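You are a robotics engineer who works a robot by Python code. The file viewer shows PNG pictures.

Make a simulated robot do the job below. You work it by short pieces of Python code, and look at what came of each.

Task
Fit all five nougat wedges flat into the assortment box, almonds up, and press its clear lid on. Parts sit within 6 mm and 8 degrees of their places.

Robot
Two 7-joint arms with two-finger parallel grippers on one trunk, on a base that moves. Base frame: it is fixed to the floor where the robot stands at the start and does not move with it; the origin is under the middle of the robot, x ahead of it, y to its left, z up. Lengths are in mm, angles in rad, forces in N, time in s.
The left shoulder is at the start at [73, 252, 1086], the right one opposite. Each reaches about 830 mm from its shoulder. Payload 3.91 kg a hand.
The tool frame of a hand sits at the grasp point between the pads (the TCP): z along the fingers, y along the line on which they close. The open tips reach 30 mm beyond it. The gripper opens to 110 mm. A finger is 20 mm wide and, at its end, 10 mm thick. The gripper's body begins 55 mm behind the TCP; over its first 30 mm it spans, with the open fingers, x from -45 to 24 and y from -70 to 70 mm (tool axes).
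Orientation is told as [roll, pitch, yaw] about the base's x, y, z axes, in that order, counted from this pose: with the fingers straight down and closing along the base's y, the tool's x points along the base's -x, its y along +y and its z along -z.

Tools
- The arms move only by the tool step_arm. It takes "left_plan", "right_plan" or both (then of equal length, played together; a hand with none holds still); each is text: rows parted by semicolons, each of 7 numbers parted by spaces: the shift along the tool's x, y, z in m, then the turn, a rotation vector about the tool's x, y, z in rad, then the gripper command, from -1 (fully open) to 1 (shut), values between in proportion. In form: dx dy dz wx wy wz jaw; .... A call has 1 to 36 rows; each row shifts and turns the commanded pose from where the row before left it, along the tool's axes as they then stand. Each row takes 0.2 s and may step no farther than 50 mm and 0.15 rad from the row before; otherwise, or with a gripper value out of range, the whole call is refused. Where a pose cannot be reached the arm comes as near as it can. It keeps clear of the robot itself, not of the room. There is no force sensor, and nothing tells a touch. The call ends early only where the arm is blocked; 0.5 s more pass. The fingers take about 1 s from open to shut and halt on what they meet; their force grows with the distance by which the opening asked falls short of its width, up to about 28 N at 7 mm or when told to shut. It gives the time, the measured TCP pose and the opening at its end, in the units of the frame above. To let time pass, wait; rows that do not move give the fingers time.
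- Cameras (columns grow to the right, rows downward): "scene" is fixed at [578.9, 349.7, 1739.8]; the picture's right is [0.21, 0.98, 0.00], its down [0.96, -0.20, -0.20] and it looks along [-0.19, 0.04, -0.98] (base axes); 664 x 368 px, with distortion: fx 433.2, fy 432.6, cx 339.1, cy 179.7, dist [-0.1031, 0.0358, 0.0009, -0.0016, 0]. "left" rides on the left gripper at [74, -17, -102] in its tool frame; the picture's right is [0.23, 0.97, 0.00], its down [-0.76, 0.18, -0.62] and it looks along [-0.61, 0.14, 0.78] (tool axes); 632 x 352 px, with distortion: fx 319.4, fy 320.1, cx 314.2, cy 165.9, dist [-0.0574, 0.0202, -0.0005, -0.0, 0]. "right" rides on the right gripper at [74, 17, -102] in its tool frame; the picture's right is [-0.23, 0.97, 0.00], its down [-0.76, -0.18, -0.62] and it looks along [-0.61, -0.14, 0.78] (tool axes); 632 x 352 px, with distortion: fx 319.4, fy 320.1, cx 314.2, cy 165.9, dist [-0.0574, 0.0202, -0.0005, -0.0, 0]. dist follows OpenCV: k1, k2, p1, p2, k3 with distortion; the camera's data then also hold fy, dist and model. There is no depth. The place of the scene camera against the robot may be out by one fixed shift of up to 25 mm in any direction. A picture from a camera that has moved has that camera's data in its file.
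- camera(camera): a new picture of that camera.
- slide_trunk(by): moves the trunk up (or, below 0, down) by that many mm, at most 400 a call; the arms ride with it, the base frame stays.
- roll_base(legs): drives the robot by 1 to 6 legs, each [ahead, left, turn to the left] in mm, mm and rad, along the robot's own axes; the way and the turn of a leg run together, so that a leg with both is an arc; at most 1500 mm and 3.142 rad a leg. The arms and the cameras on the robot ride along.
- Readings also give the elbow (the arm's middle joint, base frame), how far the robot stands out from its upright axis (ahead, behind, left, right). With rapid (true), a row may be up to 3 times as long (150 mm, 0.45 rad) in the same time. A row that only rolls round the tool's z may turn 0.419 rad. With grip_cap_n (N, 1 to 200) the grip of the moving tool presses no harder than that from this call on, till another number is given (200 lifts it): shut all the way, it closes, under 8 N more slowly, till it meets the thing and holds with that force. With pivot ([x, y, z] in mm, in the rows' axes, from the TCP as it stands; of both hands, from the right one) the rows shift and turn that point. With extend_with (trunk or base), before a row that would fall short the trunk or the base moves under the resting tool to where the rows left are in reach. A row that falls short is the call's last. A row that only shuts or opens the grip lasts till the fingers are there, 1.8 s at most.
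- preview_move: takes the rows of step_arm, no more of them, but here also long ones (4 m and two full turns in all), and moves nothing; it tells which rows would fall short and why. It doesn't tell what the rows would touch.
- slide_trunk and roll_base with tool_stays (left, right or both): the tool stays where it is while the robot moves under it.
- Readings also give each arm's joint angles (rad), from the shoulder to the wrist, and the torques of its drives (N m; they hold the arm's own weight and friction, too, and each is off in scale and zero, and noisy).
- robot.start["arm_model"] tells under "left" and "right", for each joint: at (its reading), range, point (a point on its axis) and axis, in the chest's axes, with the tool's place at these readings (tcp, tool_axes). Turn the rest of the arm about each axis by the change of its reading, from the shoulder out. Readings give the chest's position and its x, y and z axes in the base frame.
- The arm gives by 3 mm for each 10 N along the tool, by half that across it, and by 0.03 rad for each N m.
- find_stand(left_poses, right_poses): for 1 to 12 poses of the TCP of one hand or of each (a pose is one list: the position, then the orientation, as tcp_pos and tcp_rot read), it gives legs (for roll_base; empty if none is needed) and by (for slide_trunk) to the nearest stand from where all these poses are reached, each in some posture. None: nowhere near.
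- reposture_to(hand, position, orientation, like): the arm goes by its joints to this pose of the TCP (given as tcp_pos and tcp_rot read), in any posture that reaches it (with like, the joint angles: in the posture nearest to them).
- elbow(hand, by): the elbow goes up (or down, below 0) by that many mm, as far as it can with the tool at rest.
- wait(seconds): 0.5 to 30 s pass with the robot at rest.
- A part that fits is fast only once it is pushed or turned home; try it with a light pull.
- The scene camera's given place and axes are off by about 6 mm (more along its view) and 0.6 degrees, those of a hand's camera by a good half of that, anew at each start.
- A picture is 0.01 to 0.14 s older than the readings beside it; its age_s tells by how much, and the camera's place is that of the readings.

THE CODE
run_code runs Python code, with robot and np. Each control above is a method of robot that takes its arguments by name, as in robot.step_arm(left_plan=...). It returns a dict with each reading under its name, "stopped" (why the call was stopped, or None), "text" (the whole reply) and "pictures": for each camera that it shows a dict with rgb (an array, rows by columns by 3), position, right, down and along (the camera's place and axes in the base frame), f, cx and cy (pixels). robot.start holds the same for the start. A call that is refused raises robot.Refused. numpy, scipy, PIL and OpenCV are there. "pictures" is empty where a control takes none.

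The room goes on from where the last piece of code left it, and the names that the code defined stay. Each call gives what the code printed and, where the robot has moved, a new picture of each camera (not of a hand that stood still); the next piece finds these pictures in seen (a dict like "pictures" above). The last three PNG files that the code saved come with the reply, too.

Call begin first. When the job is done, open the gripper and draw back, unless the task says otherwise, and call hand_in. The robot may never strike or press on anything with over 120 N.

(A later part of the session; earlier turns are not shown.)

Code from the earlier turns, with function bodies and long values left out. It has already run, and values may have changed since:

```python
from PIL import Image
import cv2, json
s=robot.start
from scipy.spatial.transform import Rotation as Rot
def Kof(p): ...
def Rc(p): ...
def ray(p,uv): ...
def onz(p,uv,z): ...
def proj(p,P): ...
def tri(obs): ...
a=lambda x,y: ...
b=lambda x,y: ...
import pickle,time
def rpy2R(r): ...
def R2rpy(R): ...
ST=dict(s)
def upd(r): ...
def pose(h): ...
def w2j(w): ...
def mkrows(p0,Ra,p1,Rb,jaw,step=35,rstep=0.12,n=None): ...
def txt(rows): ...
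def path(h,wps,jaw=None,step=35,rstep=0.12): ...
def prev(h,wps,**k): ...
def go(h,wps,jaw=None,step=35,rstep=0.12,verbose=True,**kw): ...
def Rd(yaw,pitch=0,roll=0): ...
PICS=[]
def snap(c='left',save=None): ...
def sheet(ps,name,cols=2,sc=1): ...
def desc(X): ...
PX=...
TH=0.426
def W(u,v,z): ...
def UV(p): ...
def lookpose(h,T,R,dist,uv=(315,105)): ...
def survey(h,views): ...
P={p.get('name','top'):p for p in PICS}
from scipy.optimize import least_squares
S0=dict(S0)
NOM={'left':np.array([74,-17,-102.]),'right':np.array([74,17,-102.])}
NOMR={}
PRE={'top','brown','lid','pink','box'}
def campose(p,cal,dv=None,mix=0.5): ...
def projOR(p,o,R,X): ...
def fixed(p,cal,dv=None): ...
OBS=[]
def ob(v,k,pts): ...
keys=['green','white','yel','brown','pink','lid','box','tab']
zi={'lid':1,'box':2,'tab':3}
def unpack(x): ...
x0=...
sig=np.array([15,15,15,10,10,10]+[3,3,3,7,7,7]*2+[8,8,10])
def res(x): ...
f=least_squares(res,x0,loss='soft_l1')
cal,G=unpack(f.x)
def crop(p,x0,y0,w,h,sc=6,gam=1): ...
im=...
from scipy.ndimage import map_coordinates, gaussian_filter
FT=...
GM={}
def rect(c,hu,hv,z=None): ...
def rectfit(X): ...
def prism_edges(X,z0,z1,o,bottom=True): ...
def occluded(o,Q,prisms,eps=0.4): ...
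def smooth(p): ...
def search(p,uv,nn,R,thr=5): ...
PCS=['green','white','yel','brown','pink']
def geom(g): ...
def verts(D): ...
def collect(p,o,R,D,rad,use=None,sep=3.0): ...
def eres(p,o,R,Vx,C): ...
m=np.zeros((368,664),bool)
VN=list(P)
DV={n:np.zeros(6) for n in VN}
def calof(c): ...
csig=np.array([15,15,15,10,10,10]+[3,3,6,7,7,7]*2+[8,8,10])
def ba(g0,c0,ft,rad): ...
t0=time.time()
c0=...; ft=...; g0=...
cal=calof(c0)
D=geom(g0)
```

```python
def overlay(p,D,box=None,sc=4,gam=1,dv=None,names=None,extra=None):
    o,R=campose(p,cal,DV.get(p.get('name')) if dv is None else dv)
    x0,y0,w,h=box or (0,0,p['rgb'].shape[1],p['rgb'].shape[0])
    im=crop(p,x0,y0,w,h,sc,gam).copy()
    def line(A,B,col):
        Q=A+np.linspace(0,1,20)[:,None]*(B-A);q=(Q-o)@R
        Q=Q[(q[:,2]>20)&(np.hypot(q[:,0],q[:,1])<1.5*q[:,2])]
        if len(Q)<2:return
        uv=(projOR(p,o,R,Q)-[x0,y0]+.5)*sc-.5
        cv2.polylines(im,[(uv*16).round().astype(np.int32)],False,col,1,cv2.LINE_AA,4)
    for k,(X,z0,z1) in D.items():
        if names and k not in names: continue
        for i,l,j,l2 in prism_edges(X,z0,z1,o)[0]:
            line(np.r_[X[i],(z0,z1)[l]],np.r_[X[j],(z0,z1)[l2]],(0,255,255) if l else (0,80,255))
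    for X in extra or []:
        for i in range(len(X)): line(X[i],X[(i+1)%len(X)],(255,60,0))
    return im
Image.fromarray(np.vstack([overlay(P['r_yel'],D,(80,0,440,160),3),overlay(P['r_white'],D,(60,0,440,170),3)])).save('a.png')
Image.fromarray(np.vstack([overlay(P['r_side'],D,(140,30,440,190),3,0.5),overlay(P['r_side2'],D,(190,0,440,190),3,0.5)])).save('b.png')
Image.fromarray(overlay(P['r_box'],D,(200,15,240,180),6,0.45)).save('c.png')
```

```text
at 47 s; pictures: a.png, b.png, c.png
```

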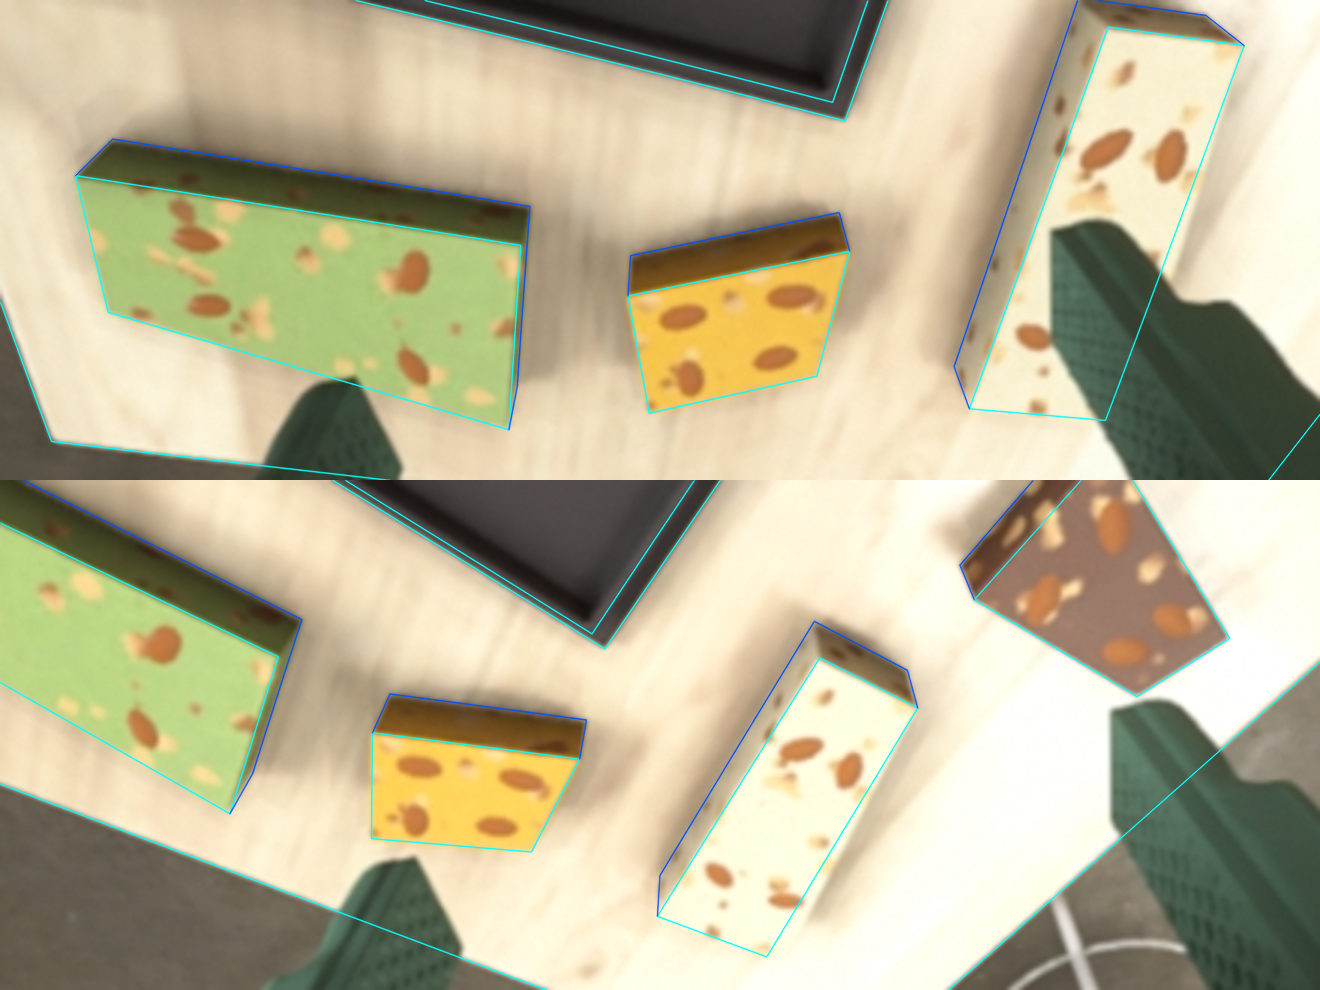

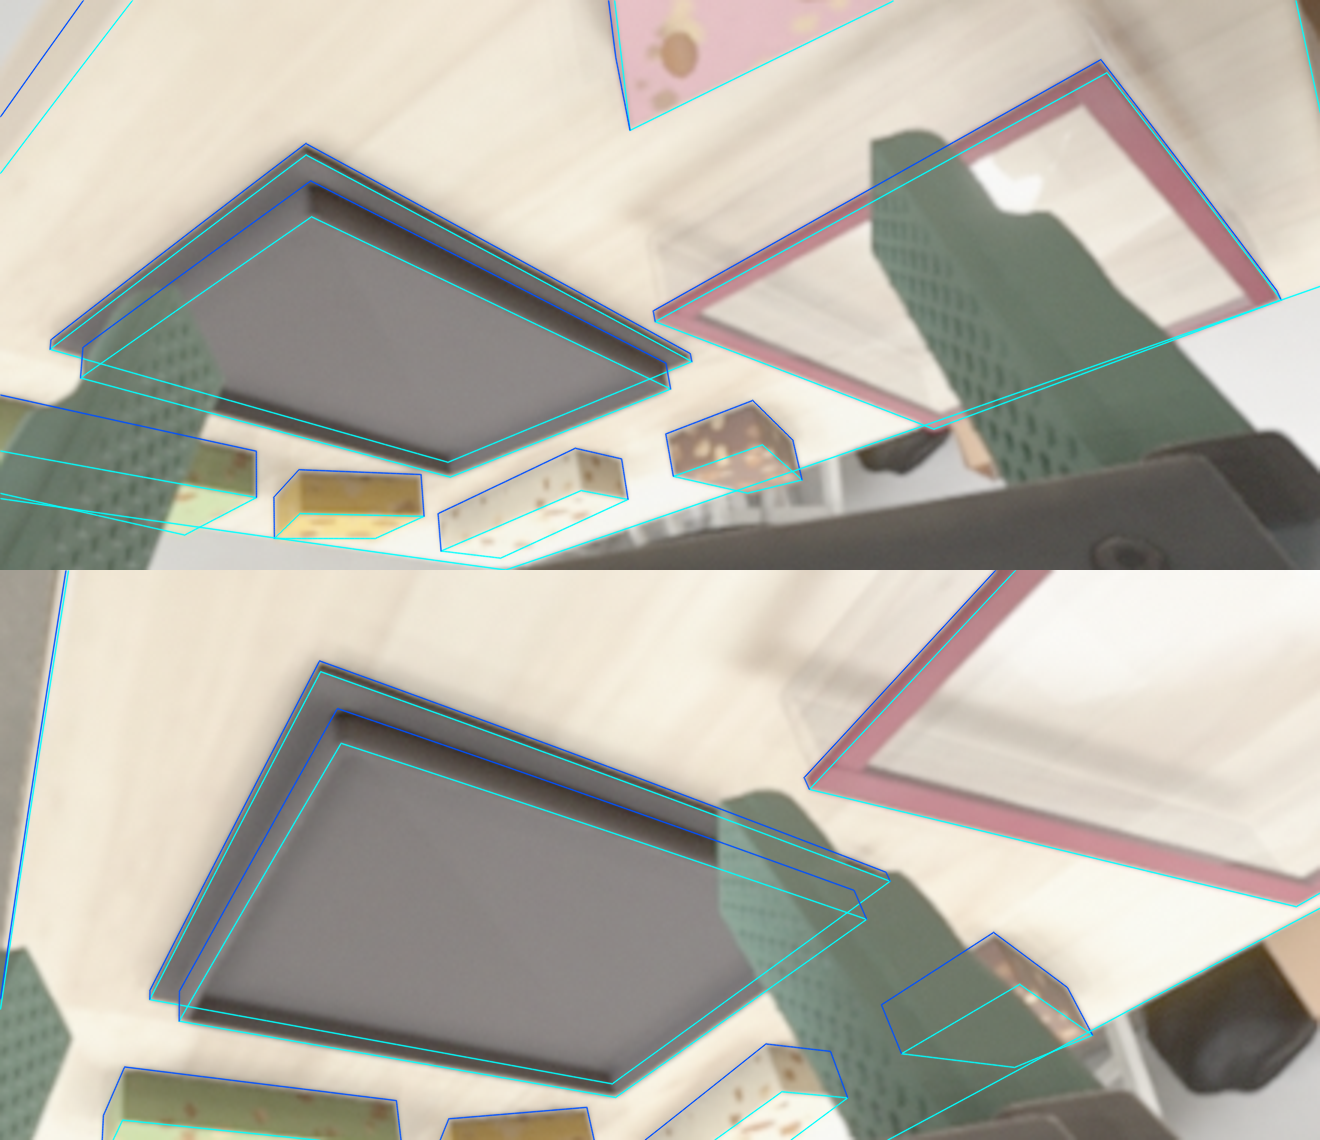

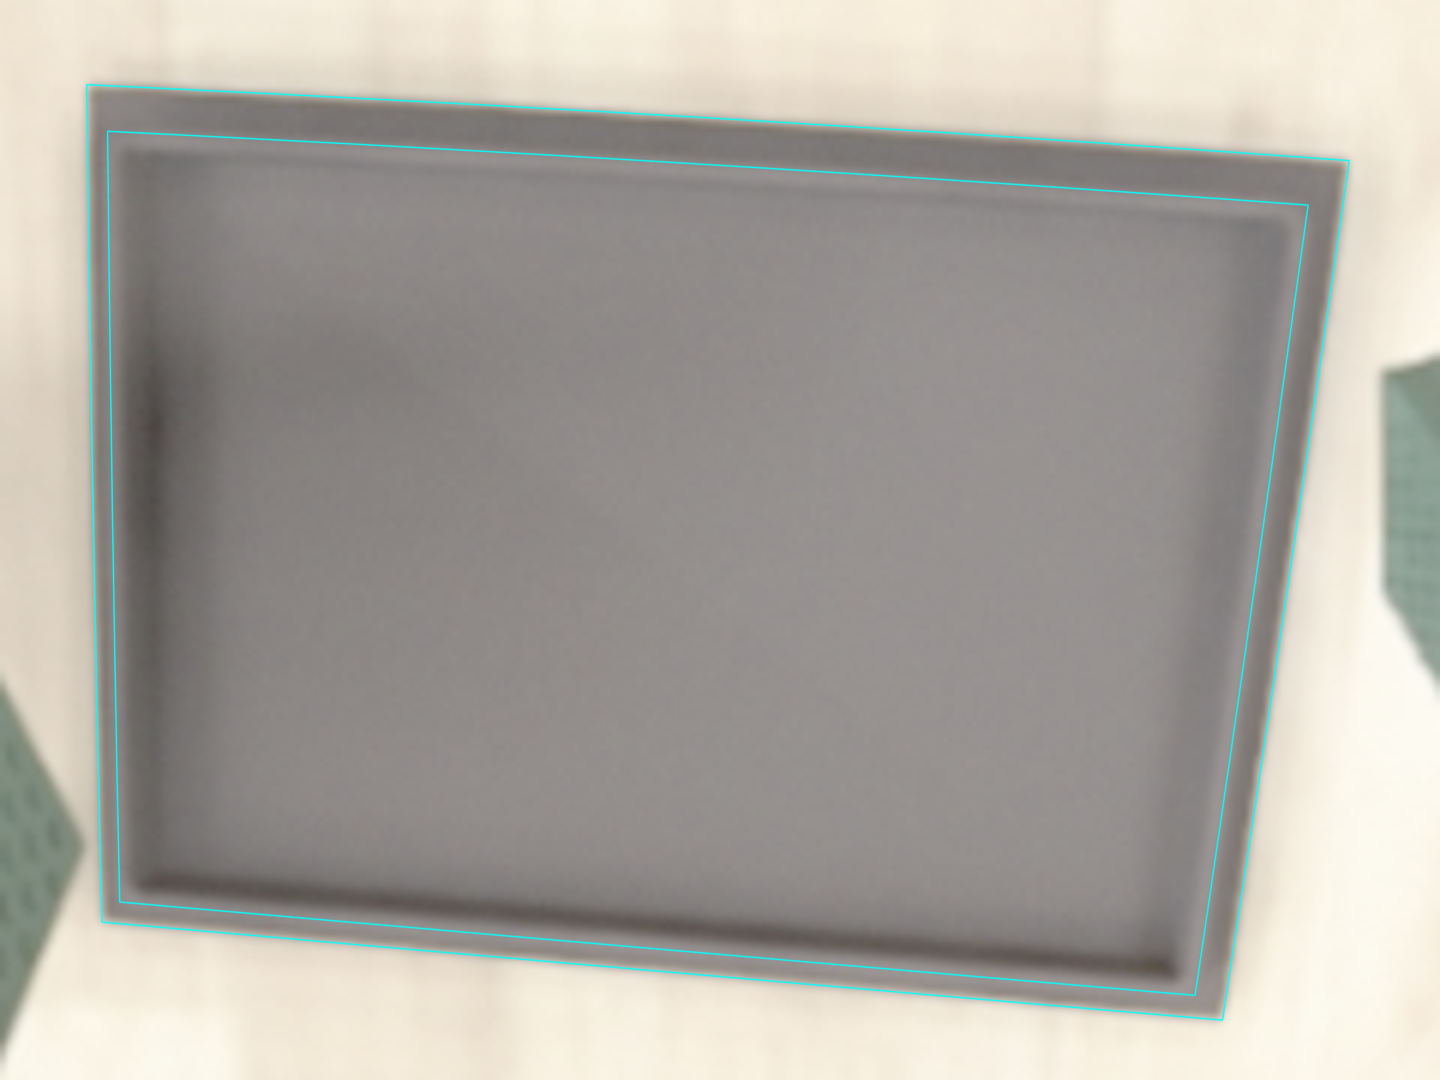

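```python
AM=s['arm_model']
def fk(h,q,full=False):
    m=AM[h];R=np.eye(3);t=np.zeros(3);pts=[]
    for i in range(7):
        ax=np.array(m['axis'][i]);ax=ax/np.linalg.norm(ax);pt=np.array(m['point'][i])
        pts.append(R@pt+t)
        Ri=cv2.Rodrigues(ax*(q[i]-m['at'][i]))[0];t=R@(pt-Ri@pt)+t;R=R@Ri
    C=np.array(ST['chest axes']).T;c=np.array(ST['chest position'])
    p=C@(R@np.array(m['tcp'])+t)+c;Q=C@R@np.array(m['tool_axes']).T
    return (p,Q,np.array(pts)@C.T+c) if full else (p,Q)
for h in('left','right'): print(fk(h,ST[h+'_joint angles'])[0],ST[h+'_tcp_pos'])
def ik(h,p,R,q0,wt=2.0):
    lim=np.array(AM[h]['range'])
    def r(q):
        a,A=fk(h,q);return np.r_[a-p,Rot.from_matrix(A.T@R).as_rotvec()*300,wt*(q-q0)]
    F=least_squares(r,np.clip(q0,lim[:,0]+.06,lim[:,1]-.06),bounds=(lim[:,0]+.05,lim[:,1]-.05),max_nfev=40)
    return F.x,np.linalg.norm(F.fun[:6])
QL=np.array([2.2,0.2,1.55,1.6,1.2,1.6,1.7]);QR=QL*[1,1,-1,1,-1,1,-1]
print(fk('left',QL),fk('right',QR))
for h,q0 in(('left',QL),('right',QR)):
    for k in PCS+['box']:
        c=D[k][0].mean(0);q,e=ik(h,np.r_[c,840],Rd(TH),q0);print(h,k,q,round(e,1),fk(h,q,True)[2][3])
```

```text
[313.69 502.37 985.45] [314.3, 501.2, 984.8]
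[ 504.22  142.7  1000.34] [503.9, 142.9, 999.8]
(array([ 76.55, 926.86, 936.73]), array([[-0.68, -0.71, -0.2 ],
       [-0.68,  0.71, -0.19],
       [ 0.28,  0.01, -0.96]])) (array([450.21, 418.06, 948.87]), array([[-0.89, -0.38, -0.27],
       [-0.37,  0.93, -0.06],
       [ 0.27,  0.04, -0.96]]))
left green [ 2.16 -0.35  2.52  0.41  0.91  1.32  2.95] 128.4 [ 357.55  524.66 1077.48]
left white [ 2.36 -0.35  2.52  0.92  0.82  1.22  2.88] 63.3 [ 353.32  522.75 1141.35]
left yel [ 2.26 -0.35  2.52  0.64  0.84  1.29  2.95] 71.8 [ 356.88  524.35 1109.77]
left brown [ 2.56 -0.35  2.52  1.54  1.05  1.07  2.34] 105.2 [ 337.8   515.77 1202.3 ]
left pink [ 2.73 -0.35  2.52  2.46  1.59  1.22  1.33] 333.6 [ 315.76  505.86 1251.42]
left box [ 2.17 -0.35  2.52  0.52  0.88  1.46  2.95] 173.5 [ 357.65  524.7  1083.03]
right green [ 2.07 -0.08 -1.75  0.68 -1.46  1.43 -2.4 ] 0.1 [ 510.76  208.15 1068.97]
right white [ 2.   -0.35 -1.57  0.63 -1.67  1.43 -2.16] 45.8 [ 448.18  276.83 1053.59]
right yel [ 2.01 -0.35 -1.58  0.39 -1.63  1.46 -2.4 ] 22.0 [ 448.46  276.96 1056.45]
right brown [ 1.98 -0.35 -1.57  0.91 -1.7   1.49 -1.88] 24.9 [ 447.46  276.51 1047.02]
right pink [ 2.08  0.36 -1.73  2.14 -1.68  1.44 -1.36] 0.0 [ 562.92   73.7  1072.5 ]
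right box [ 2.11  0.1  -1.74  1.38 -1.54  1.4  -1.87] 0.0 [ 538.5   158.39 1081.12]
at 47 s; pictures: none, as the robot has not moved
```

```python
rng=np.random.default_rng(0)
def iks(h,p,R,n=25):
    lim=np.array(AM[h]['range']);out=[]
    for i in range(n):
        q,e=ik(h,p,R,rng.uniform(lim[:,0],lim[:,1]),0.3)
        if e<1: out.append((np.min(np.minimum(q-lim[:,0],lim[:,1]-q)),q,fk(h,q,True)[2][3]))
    return sorted(out,key=lambda x:-x[0])
for m,q,el in iks('left',np.r_[529,462,840],Rd(TH)): print(round(m,2),q,el)
```

```text
0.52 [ 2.03  0.26 -1.63  1.52 -1.65  1.49 -1.88] [ 301.98  669.4  1057.44]
0.46 [ 1.97  0.26 -1.56  1.52 -1.7   1.54 -1.88] [ 300.27  668.96 1042.34]
0.44 [ 2.39  0.15 -2.13  1.52  1.91 -1.09  1.21] [ 312.46  637.54 1162.53]
0.29 [ 2.49  0.07 -2.28  1.52  2.08 -0.97  1.15] [ 314.72  614.91 1191.15]
0.28 [ 1.79  0.24 -1.31  1.52 -1.89  1.73 -1.93] [294.13 658.63 991.48]
0.25 [ 1.76  0.23 -1.27  1.52  1.22 -1.76  1.21] [293.04 655.35 982.79]
0.22 [ 1.74  0.22 -1.23  1.52 -1.96  1.79 -1.95] [292.05 652.24 975.39]
0.21 [ 1.73  0.22 -1.22  1.52  1.18 -1.79  1.19] [291.85 651.41 973.66]
0.1 [ 1.62  0.17 -1.07  1.52  1.03 -1.91  1.13] [287.6  633.35 942.49]
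0.05 [ 1.57  0.14 -1.    1.52  0.96 -1.96  1.1 ] [285.8  623.73 930.05]
0.05 [ 1.57  0.14 -1.    1.52  0.96 -1.96  1.1 ] [285.8  623.73 930.05]
at 47 s; pictures: none, as the robot has not moved
```

```python
go('left',[(W(540,380,1080),Rd(TH-0.3))])
q,e=ik('left',W(560,350,1080),Rd(TH-0.3),np.array([2.4,0.4,-1.6,1.8,1.5,-1.6,1.3]));print(q,e,fk('left',q,True)[2][3])
try:
    r=upd(robot.reposture_to(hand='left',position=list(W(560,350,1080)),orientation=[0,0,TH-0.3],like=list(q)));print(r['text'])
except robot.Refused as e: print(e)
```

```text
left at [ 333.3  568.5 1079. ] [-0.001, 0.001, 0.125] err [-1.41 -0.68 -1.  ] 0.0017 w 110.0 t 49.3
[ 2.47  0.75 -1.41  2.02  2.   -1.81  1.05] 0.01122695498498365 [ 165.52  769.64 1185.37]
time: 53.2
left_tcp_pos: [252.6, 730.1, 1053.1]
left_tcp_rot: [-0.446, 0.006, 0.732]
left_grip_width: 110.0
left_joint angles: [1.059, 1.473, -0.01, 2.072, 2.04, -1.707, 0.974]
left_joint torques: [6.21, 10.18, 6.36, -0.83, 0.36, 0.1, -0.08]
left_elbow: [-69.8, 802.1, 1074.8]
right_tcp_pos: [503.6, 144.0, 997.6]
right_tcp_rot: [0.001, 0.005, 0.426]
right_grip_width: 110.0
right_joint angles: [2.281, 1.086, -1.408, 2.314, -1.286, 1.747, -1.885]
right_joint torques: [9.58, -1.51, 8.08, -2.26, 0.05, 0.27, -0.17]
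right_elbow: [509.4, -157.1, 1126.0]
trunk travel left (down, up): [-354.0, 161.0]
robot x, y, heading: [62.6, 222.4, 0.426]
stands out: [420.0, 305.0, 653.0, 598.0]
chest position: [113.2, 247.1, 1098.7]
chest axes: [[0.7857, 0.3527, -0.5082], [-0.41, 0.9121, -0.0008], [0.4632, 0.209, 0.8612]]
stopped (left hand): the arm was blocked; the commanded pose is now the measured one
at 53 s; pictures: scene, left
```

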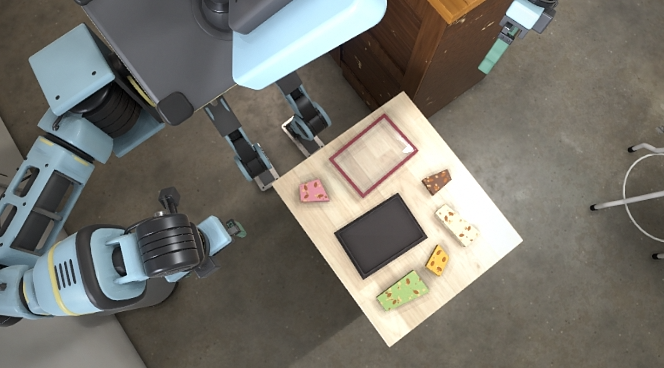

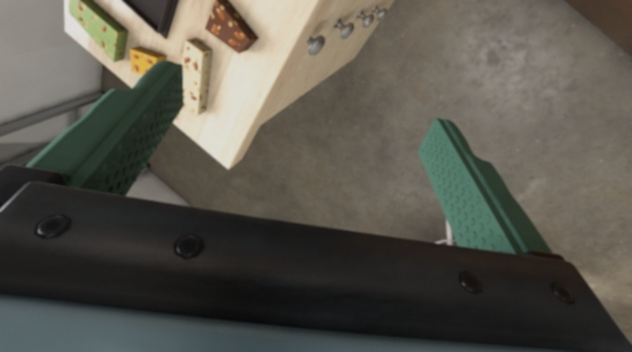

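```python
def campose_look(h,c,T,up=(0,0,-1),uv=(315,100)):
    "tool pose so that camera at c sees T at uv; picture down roughly along -up"
    d=np.array(T,float)-c;d/=np.linalg.norm(d)
    dc=np.array([(uv[0]-314.2)/319.4,(uv[1]-165.9)/320.1,1]);dc/=np.linalg.norm(dc)
    Rcam=Rot.align_vectors([d,-np.array(up,float)],[dc,[0,1,0]],weights=[100,1])[0].as_matrix()
    R=Rcam@NOMR[h].T;return c-R@NOM[h],R
for c in (W(600,0,1150),W(650,100,1150)):
  for up in((0,0,-1),(0,0,1),(1,0.4,0),(-1,-0.4,0)):
    q,Q=campose_look('right',c,[-30,800,1030],up)
    print(up,q,R2rpy(Q),prev('right',[(q,Q)])[:200])
```

```text
(0, 0, -1) [ 454.57  335.88 1152.54] [-0.31 -0.92  2.76] right hand would fall short: row 4, 5 (row 4: joint 6, 7 at its end (1 is at the shoulder); short by 26.0 mm and 0.262 rad; another posture of the arm reaches the last pose; with extend_with the robot
(0, 0, 1) [ 459.08  331.55 1110.54] [2.55 1.18 1.75] every row is in reach
(1, 0.4, 0) [ 442.34  318.99 1132.73] [-1.4   0.23 -2.78] every row is in reach
(-1, -0.4, 0) [ 472.09  349.17 1129.92] [ 1.47 -0.1   1.29] every row is in reach
(0, 0, -1) [ 449.27  436.51 1150.78] [-0.3  -0.9   2.87] right hand would fall short: row 4, 5 (row 4: joint 6, 7 at its end (1 is at the shoulder); short by 51.0 mm and 0.367 rad; another posture of the arm reaches the last pose; with extend_with the robot
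(0, 0, 1) [ 454.72  432.37 1108.86] [2.53 1.19 1.84] every row is in reach
(1, 0.4, 0) [ 439.3   418.36 1131.59] [-1.38  0.21 -2.66] every row is in reach
(-1, -0.4, 0) [ 465.57  451.52 1127.54] [ 1.47 -0.07  1.4 ] every row is in reach
at 53 s; pictures: scene
```

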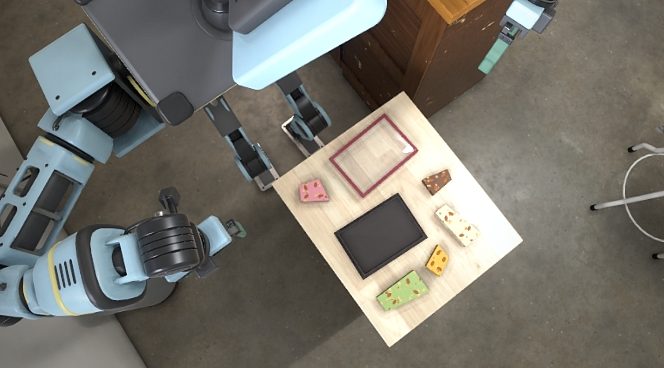

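```python
print(UV(onz(fixed(S0,cal),[(140,366),(30,185)],0)))
q,Q=campose_look('right',W(660,100,1150),[-30,800,1030],(1,0.4,0))
go('right',[(W(580,0,1100),None),(q,Q)]);p=snap('right');PICS.pop();Pc=p
Image.fromarray(np.rot90(p['rgb'],1)).resize((704,1264),Image.BICUBIC).save('a.png');print(ST['right_joint angles'],ST['right_elbow'])
```

```text
[[ 524.97 -768.9     0.  ]
 [-383.66 -783.24   -0.  ]]
right at [ 447.3  419.3 1132.8] [-1.379, 0.21, -2.651] err [-0.39 -1.88  1.04] 0.001 w 110.0 t 59.6
[2.449, 0.731, -1.745, 2.056, -0.145, 0.326, 0.154] [547.0, -56.5, 1179.8]
at 60 s; pictures: scene, right, a.png
```

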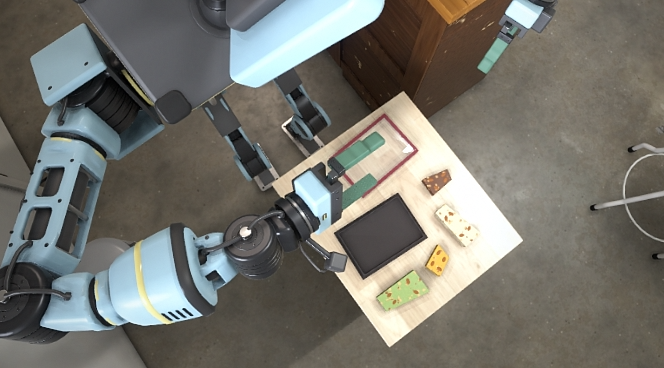

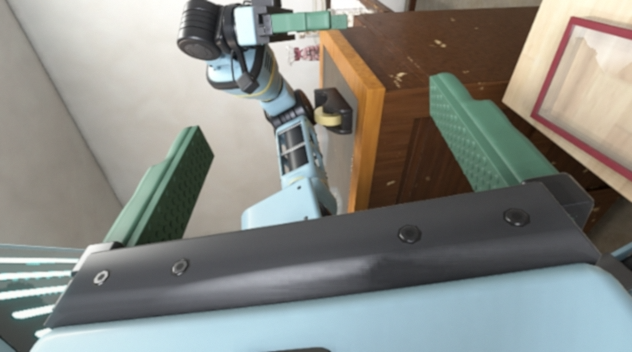

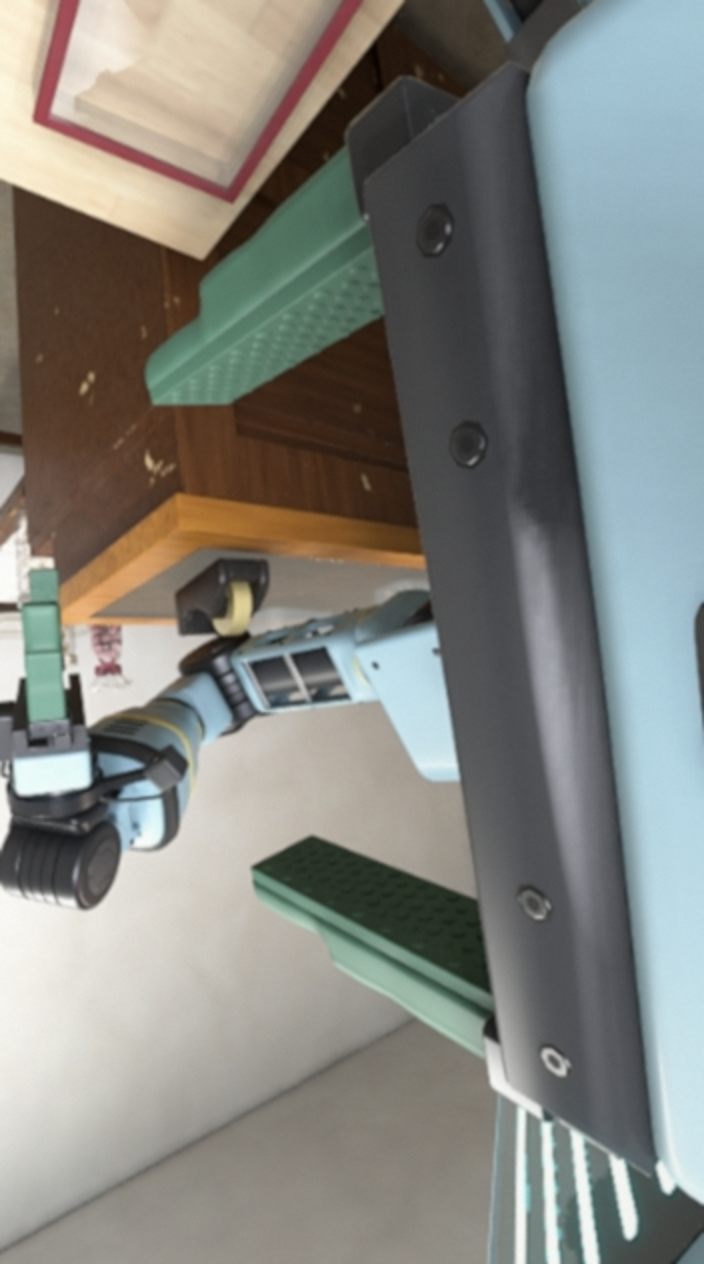

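```python
Image.fromarray(np.rot90(crop(Pc,250,30,150,190,6),-1)).save('a.png')
F=fixed(Pc,cal);FS=fixed(S0,cal)
print(tri([(F,(385,89)),(FS,(450,23))]))
print(UV(onz(F,[(349,134),(352,110),(338,88),(385,89),(320,30)],900)))
print(UV(fk('left',ST['left_joint angles'],True)[2]), ST['left_joint angles'],ST['left_joint torques'])
```

```text
(array([129.9 , 696.16, 931.03]), [0.7, 0.6])
[[ 119.77  856.68  900.  ]
 [ 207.78  846.01  900.  ]
 [ 198.94 1002.7   900.  ]
 [ 368.49  647.95  900.  ]
 [ 295.53 1285.06  900.  ]]
[[ 221.11  358.76 1093.5 ]
 [ 221.34  428.76 1093.49]
 [ 226.38  528.15 1084.63]
 [ 264.31  759.79 1078.51]
 [ 350.97  738.65 1129.58]
 [ 505.5   638.14 1227.84]
 [ 512.55  615.5  1178.29]] [1.016, 1.47, 0.023, 2.075, 2.033, -1.702, 0.97] [5.88, 11.62, 6.75, -1.22, 0.24, 0.17, -0.09]
at 60 s; pictures: a.png
```

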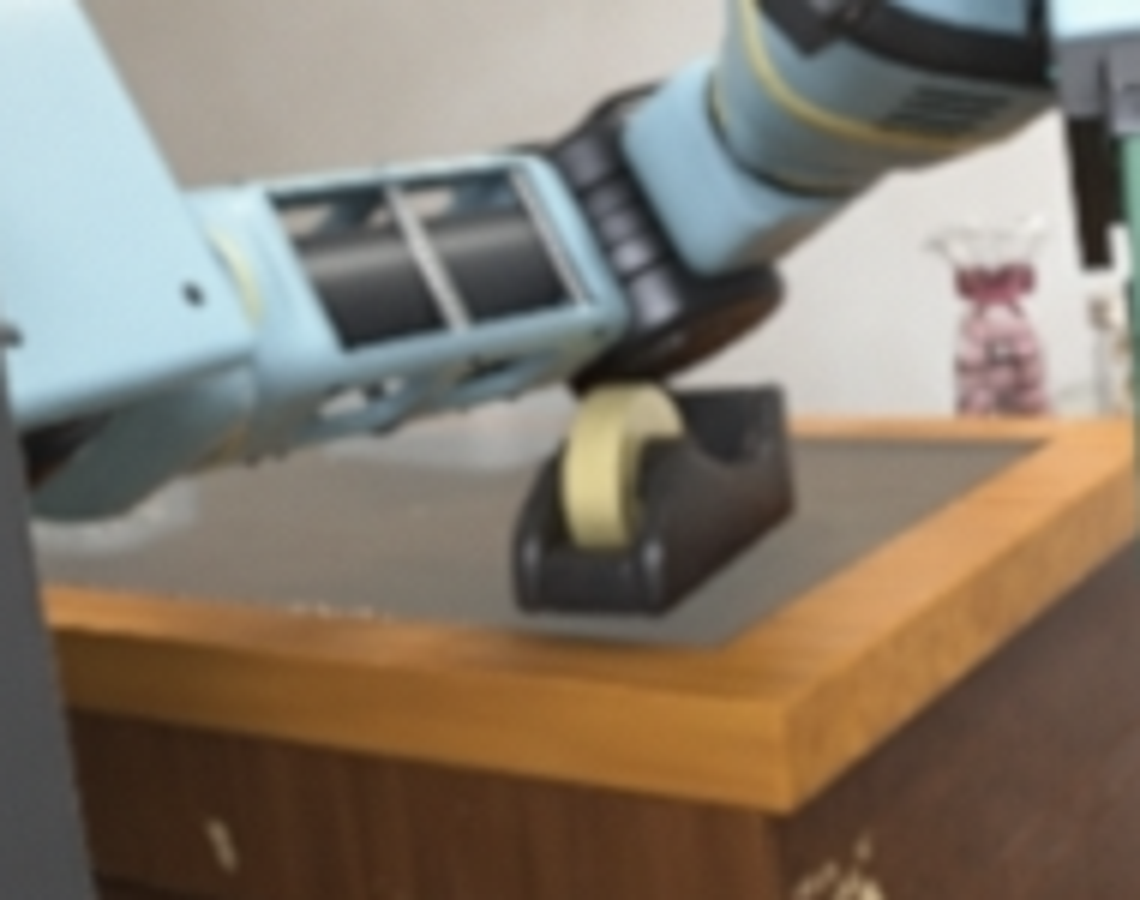

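```python
r=upd(robot.elbow(hand='left',by=130));print(r['stopped'],ST['left_elbow'],ST['left_joint angles'])
p=snap('right');PICS.pop();Pc2=p
Image.fromarray(np.hstack([np.rot90(crop(Pc,270,40,130,130,5),-1),np.rot90(crop(Pc2,270,40,130,130,5),-1)])).save('a.png')
def rp(x,y): return (250+y/6-.5,30+190-x/6-.5)
print(UV(onz(F,[rp(520,612),rp(665,612),rp(797,510),rp(790,702)],968)))
```

```text
None [-82.5, 796.2, 1103.4] [1.019, 1.548, -0.038, 2.075, 2.072, -1.627, 0.932]
[[280.57 634.31 968.  ]
 [331.83 646.62 968.  ]
 [312.36 789.29 968.  ]
 [413.33 573.98 968.  ]]
at 61 s; pictures: scene, a.png
```

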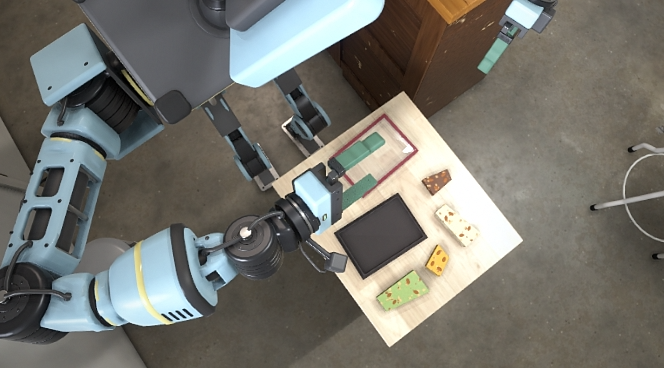

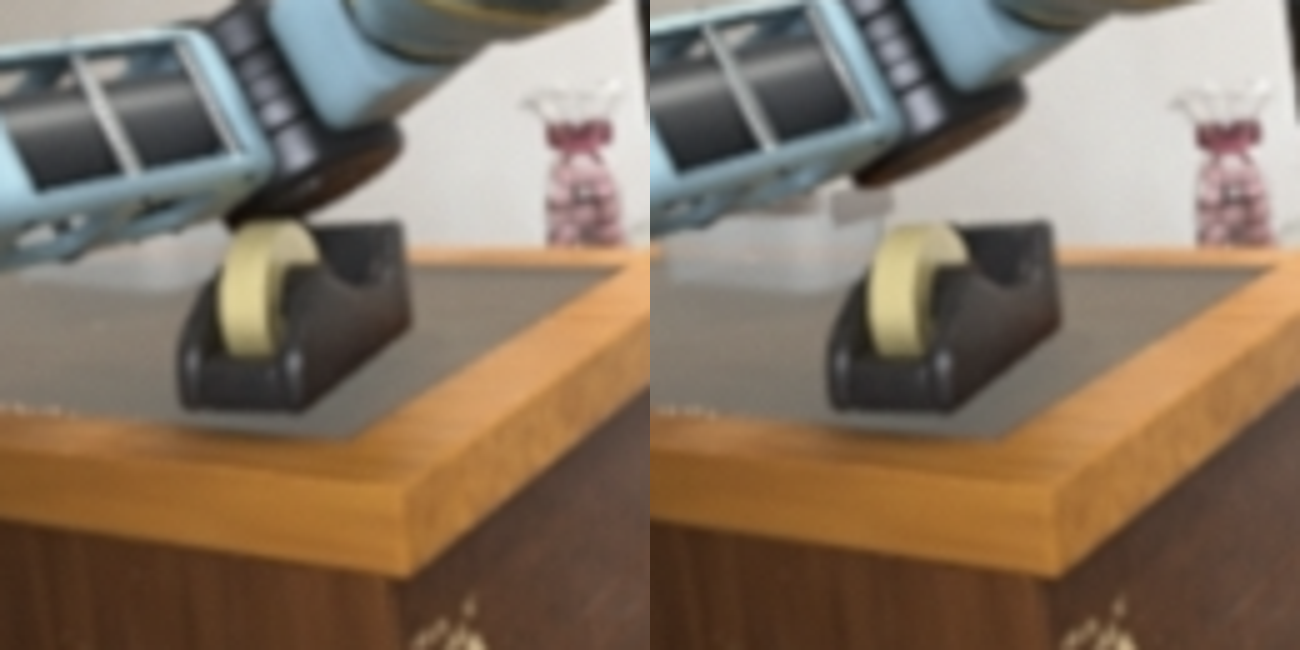

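```python
wps=[(W(600,60,1100),None),(W(540,-60,1020),Rd(TH))]
print(prev('right',wps));go('right',wps);print(ST['right_joint angles'],ST['right_elbow'])
r=upd(robot.slide_trunk(by=140));print(r['text'])
```

```text
every row is in reach
right at [ 515.1  168.3 1020.3] [0.003, -0.001, 0.425] err [-1.43 -0.21  0.3 ] 0.0033 w 110.0 t 67.1
[2.339, 0.991, -1.438, 2.218, -1.262, 1.751, -1.88] [523.7, -133.9, 1145.8]
time: 69.3
left_tcp_pos: [253.7, 728.5, 1193.0]
left_tcp_rot: [-0.445, 0.008, 0.731]
left_grip_width: 110.0
left_joint angles: [1.068, 1.257, -0.333, 1.92, 1.866, -1.813, 0.969]
left_joint torques: [9.09, 8.04, 6.7, 0.74, 0.26, 0.11, -0.04]
left_elbow: [-60.4, 788.6, 1193.8]
right_tcp_pos: [516.4, 168.2, 1158.2]
right_tcp_rot: [-0.001, 0.002, 0.426]
right_grip_width: 110.0
right_joint angles: [1.618, 0.846, -1.047, 2.033, -1.473, 1.979, -1.963]
right_joint torques: [12.18, 1.6, 8.87, -0.52, -0.04, 0.23, -0.14]
right_elbow: [494.2, -111.8, 1223.7]
trunk travel left (down, up): [-497.0, 17.0]
robot x, y, heading: [62.6, 222.2, 0.426]
stands out: [441.0, 280.0, 640.0, 559.0]
chest position: [61.2, 222.2, 1249.1]
chest axes: [[0.8941, 0.4021, -0.1973], [-0.4101, 0.912, 0.0], [0.1799, 0.0809, 0.9803]]
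at 69 s; pictures: scene, right, left
```

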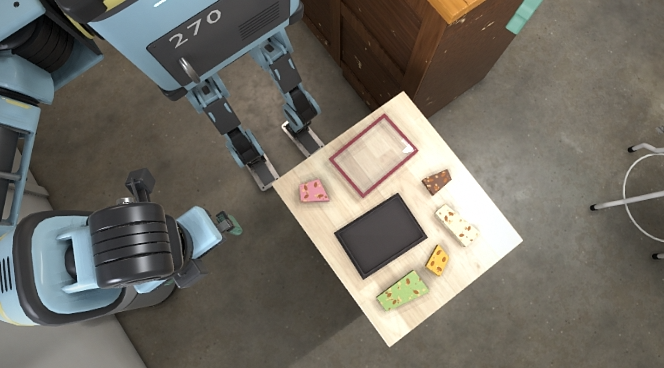

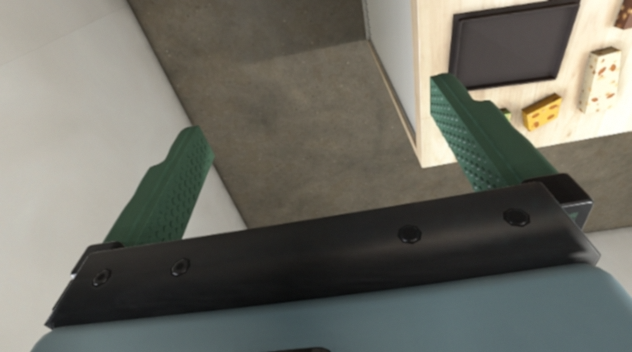

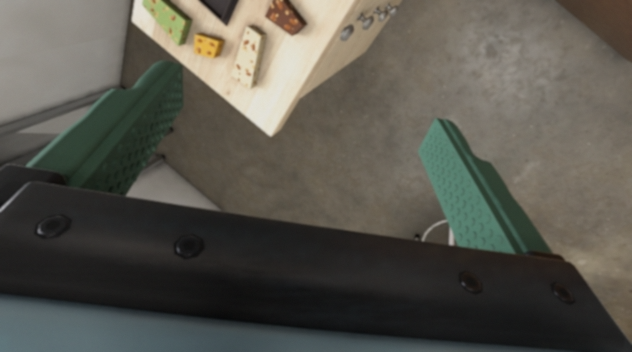

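```python
qa=np.array(ST['left_joint angles']);T=W(600,340,1130)
q,e=ik('left',T,Rd(TH-0.3),np.array([1.9,0.5,-1.4,1.8,1.6,-1.7,1.1]));print(q,e)
for t in np.linspace(0,1,8):
    p_,R_,pts=fk('left',qa+t*(q-qa),True);print(UV(pts[3]),UV(p_))
```

```text
[ 1.83  0.65 -1.42  1.79  1.66 -1.74  0.86] 0.005429796382757926
[ 272.98  742.12 1194.48] [ 531.43  559.54 1194.25]
[ 302.31  729.42 1187.3 ] [ 549.    527.61 1178.62]
[ 332.34  713.9  1186.32] [ 564.02  492.28 1166.24]
[ 361.8   695.86 1191.57] [ 575.89  455.72 1156.46]
[ 389.44  675.61 1202.78] [ 584.6   420.17 1148.45]
[ 414.16  653.48 1219.46] [ 590.73  387.8  1141.51]
[ 435.01  629.84 1240.92] [ 595.39  360.55 1135.29]
[ 451.22  605.04 1266.31] [ 600.  340. 1130.]
at 69 s; pictures: none, as the robot has not moved
```

```python
try:
    r=upd(robot.reposture_to(hand='left',position=list(T),orientation=[0,0,TH-0.3],like=list(q)));print(r['text'])
except robot.Refused as e: print(e)
```

```text
time: 72.0
left_tcp_pos: [406.3, 557.9, 1130.0]
left_tcp_rot: [-0.003, -0.003, 0.126]
left_grip_width: 110.0
left_joint angles: [1.789, 0.642, -1.377, 1.789, 1.634, -1.766, 0.862]
left_joint torques: [15.39, -1.34, 7.45, -0.46, 0.02, -0.19, -0.06]
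left_elbow: [164.3, 735.9, 1257.9]
right_tcp_pos: [516.7, 169.5, 1160.2]
right_tcp_rot: [0.002, -0.001, 0.425]
right_grip_width: 110.0
right_joint angles: [1.62, 0.846, -1.049, 2.033, -1.473, 1.979, -1.963]
right_joint torques: [12.46, 1.81, 9.12, -1.04, 0.02, 0.21, -0.25]
right_elbow: [498.2, -112.4, 1224.8]
trunk travel left (down, up): [-497.0, 17.0]
robot x, y, heading: [62.5, 222.2, 0.426]
stands out: [499.0, 280.0, 498.0, 559.0]
chest position: [60.7, 222.1, 1250.5]
chest axes: [[0.8947, 0.4023, -0.1941], [-0.4102, 0.912, -0.0001], [0.1769, 0.0797, 0.981]]
at 72 s; pictures: scene, left
```

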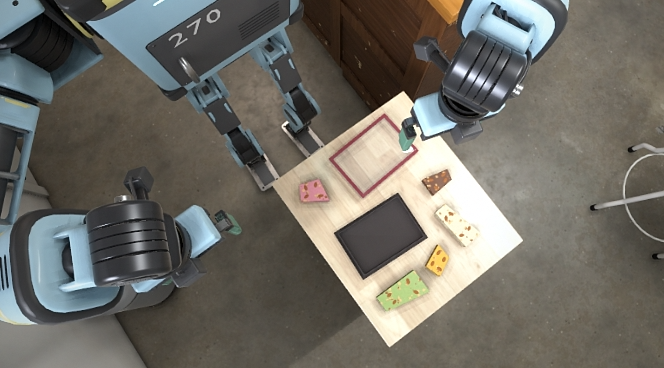

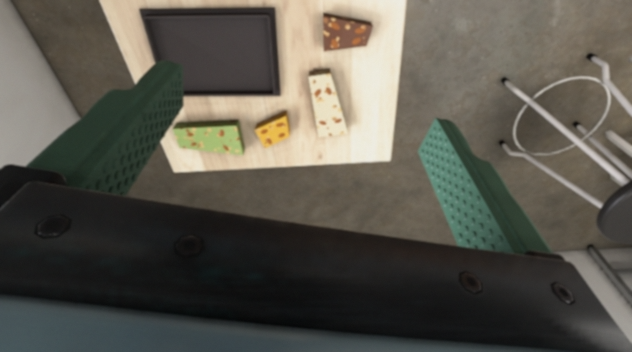

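```python
go('left',[(W(650,330,1130),Rd(TH-0.3))])
r=upd(robot.slide_trunk(by=-140));print(r['stopped'],ST['left_tcp_pos'],UV(ST['left_elbow']),ST['left_joint angles'],ST['chest position'])
CAM={h:(NOM[h]+NOMR[h]@cal[h][:3],NOMR[h]) for h in NOM}
V=survey('left',[('l_white',[542,626,819],TH-1.5,0.2,220),('l_white2',[542,626,819],TH-0.3,0.15,240),('l_yel',[610,569,819],TH-0.9,0.2,205),('l_box',[529,463,810],TH-0.3,0.3,240)])
sheet(V,'a.png');print(ST['left_joint angles'],UV(ST['left_elbow']))
```

```text
left at [ 455.1  569.2 1130.3] [0.0, 0.008, 0.128] err [-0.44  0.09  0.3 ] 0.0082 w 110.0 t 72.8
None [454.8, 569.3, 991.1] [ 522.71  576.42 1053.6 ] [1.904, 0.541, -1.054, 1.787, 1.491, -2.012, 0.892] [112.9, 245.1, 1105.0]
left at [530.5 630.  922.3] [-0.002, 0.199, -1.078] err [ 1.39 -1.74 -0.73] 0.0042 w 110.0 t 77.7
left at [520.2 613.3 939.8] [0.004, 0.149, 0.133] err [-0.65  0.82 -1.4 ] 0.0076 w 110.0 t 80.9
left at [599.4 567.  911.8] [0.002, 0.199, -0.476] err [-1.03  0.94  3.13] 0.0033 w 110.0 t 83.2
left at [527.8 450.2 933. ] [0.003, 0.304, 0.123] err [ 1.59 -1.61 -1.22] 0.0063 w 110.0 t 85.5
[2.133, 0.113, -1.573, 1.213, 1.826, -1.798, 0.826] [ 556.41  436.27 1108.1 ]
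at 86 s; pictures: scene, right, left, a.png
```

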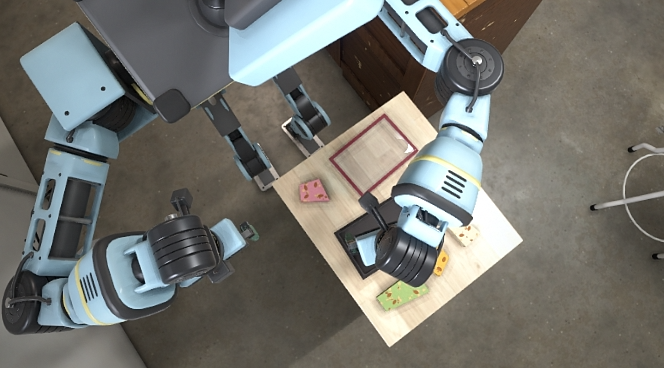

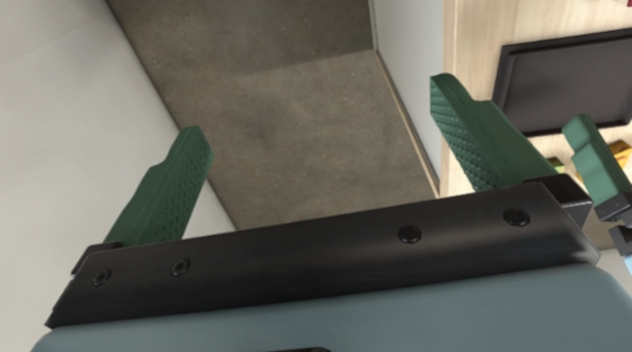

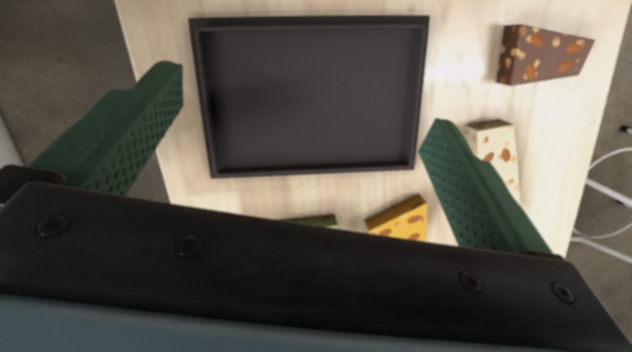

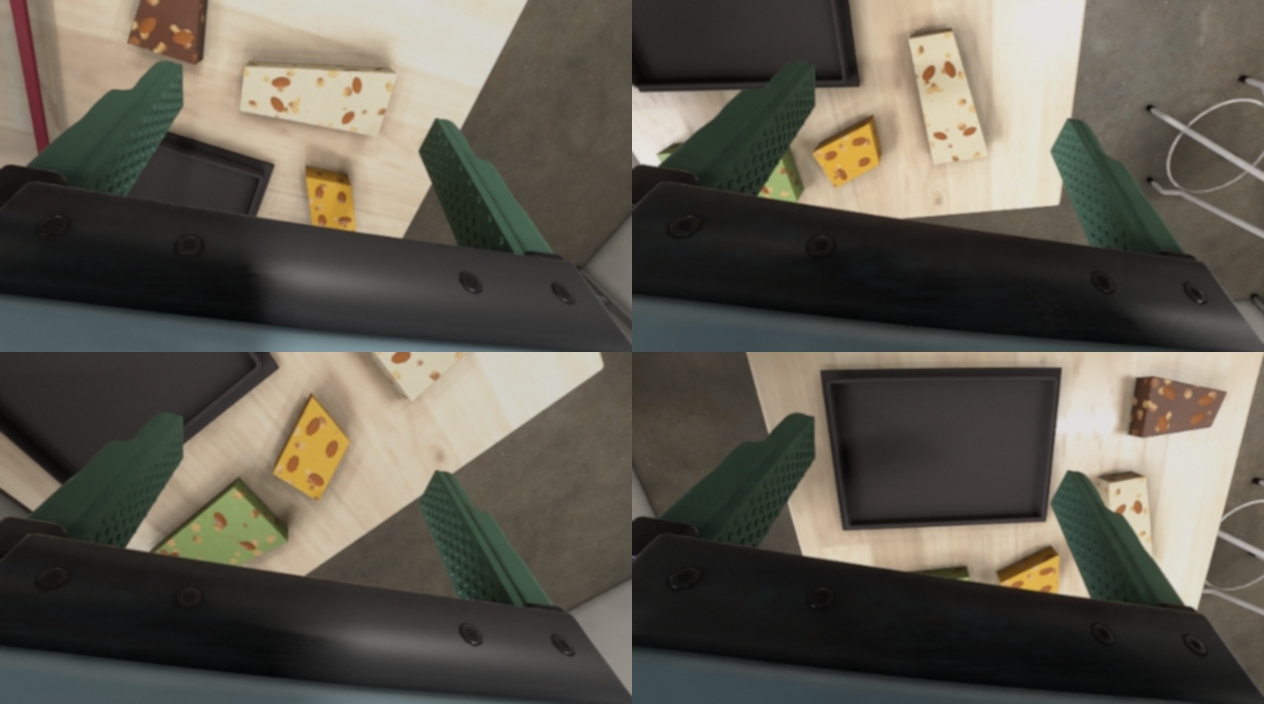

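```python
for p in V: P[p['name']]=p;VN.append(p['name']);DV[p['name']]=np.zeros(6)
Xw=onz(fixed(P['l_white'],cal),[(240,111),(378,136),(396,72),(243,68)],819.5);print(Xw,D['white'][0])
g0[13+4:13+6]=Xw[2,:2]
t0=time.time()
for rad in(3,2): g0,c0,ft=ba(g0,c0,ft,rad)
print(time.time()-t0);cal=calof(c0);print(cal,ft,g0[:5],g0[45:]);D=geom(g0)
for k in D: print(k,desc(D[k][0]))
print({n:DV[n].round(1).tolist() for n in VN[-4:]})
Image.fromarray(np.vstack([overlay(P['l_white'],D,(110,30,320,190),4),overlay(P['l_yel'],D,(140,20,320,170),4)])).save('a.png')
def ortho(p,z,c,hu=75,hv=100,sc=6,dv=None,gam=1):
    "top view in a frame c=(x,y,yaw): picture up = +u, left = +v"
    o,R=campose(p,cal,DV.get(p.get('name')) if dv is None else dv)
    uu,vv=np.meshgrid(hu-(np.arange(int(2*hu*sc))+.5)/sc,hv-(np.arange(int(2*hv*sc))+.5)/sc,indexing='ij')
    X=np.stack([c[0]+uu*np.cos(c[2])-vv*np.sin(c[2]),c[1]+uu*np.sin(c[2])+vv*np.cos(c[2]),np.full(uu.shape,z)],-1)
    uv=projOR(p,o,R,X).reshape(uu.shape+(2,)).astype(np.float32)
    im=p['rgb'] if gam==1 else (255*(p['rgb']/255.)**gam).astype(np.uint8)
    return cv2.remap(im,uv[...,0],uv[...,1],cv2.INTER_CUBIC)
import matplotlib
matplotlib.use('Agg');import matplotlib.pyplot as plt
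fig,ax=plt.subplots(2,2,figsize=(14,9))
for n in('r_box','box','l_box','top'):
    im=ortho(P[n],g0[4],g0[50:53]).astype(float).mean(-1);u=75-(np.arange(900)+.5)/6;v=100-(np.arange(1200)+.5)/6
    pu=im[:,300:900].mean(1);pv=im[380:640].mean(0)
    ax[0,0].plot(u,pu,label=n);ax[0,1].plot(u,pu);ax[1,0].plot(v,pv);ax[1,1].plot(v,pv)
for a_,l in zip(ax.ravel(),[(-60,-40),(40,60),(-85,-65),(65,85)]): a_.set_xlim(l);a_.set_ylim(10,90);a_.grid()
ax[0,0].legend();plt.savefig('b.png');plt.close()
```

```text
[[508.3  588.22 819.5 ]
 [593.81 636.31 819.5 ]
 [570.09 675.42 819.5 ]
 [493.25 612.72 819.5 ]] [[506.96 587.74]
 [592.93 634.97]
 [574.66 669.54]
 [492.87 613.97]]
5896 0.38554694490480684
5920 0.3165389307339773
104.55913996696472
{'scene': array([11.76, -3.59, -9.41,  5.16, -1.46,  1.39]), 'left': array([ 0.58,  0.64,  9.39, -7.41,  3.81,  3.68]), 'right': array([-0.04, -0.02, -4.35, -1.14,  6.79,  0.  ]), 'pre': array([ 0.46, -0.11,  0.27])} [ 9.68 55.43 29.29] [800.37 819.5  826.07 803.41 813.3 ] [354.27 485.14   0.49  57.65  82.4  529.69 462.59   0.35  59.43  84.36 486.74 509.98   0.42 218.26 188.17   3.29   6.43]
green c [657.09 477.36] len [ 35.7 100.5  55.7  97.7] ang [ 90.8 100.7  78.2  90.4] area 4484
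white c [541.39 627.93] len [98.3 45.6 99.4 29.6] ang [89.5 90.2 80.6 99.7] area 3694
yel c [610.03 569.08] len [53.7 36.3 45.4 36.1] ang [ 70.1  96.2  81.1 112.5] area 1727
brown c [440.15 614.01] len [42.1 53.9 25.1 61. ] ang [ 78.6  83.9 110.5  86.9] area 1893
pink c [405.38 335.43] len [37.1 62.2 52.9 44.4] ang [101.6  93.3  66.2  98.9] area 2314
lid c [354.27 485.14] len [115.3 164.8 115.3 164.8] ang [90. 90. 90. 90.] area 19001
box c [529.69 462.59] len [118.9 168.7 118.9 168.7] ang [90. 90. 90. 90.] area 20054
tab c [486.74 509.98] len [436.5 376.3 436.5 376.3] ang [90. 90. 90. 90.] area 164285
wall c [529.69 462.59] len [106.  155.8 106.  155.8] ang [90. 90. 90. 90.] area 16520
{'l_white': [-0.2, 0.2, 0.2, -0.5, -0.3, 1.1], 'l_white2': [0.4, 0.1, -0.3, -0.3, -0.2, -0.0], 'l_yel': [-0.1, 0.1, 0.2, 0.1, 0.0, -0.3], 'l_box': [0.7, -0.2, -0.0, 0.9, 1.4, -0.0]}
Traceback (most recent call last):
  File "code31", line 19, in <module>
    import matplotlib
ModuleNotFoundError: No module named 'matplotlib'
at 86 s; pictures: a.png
```

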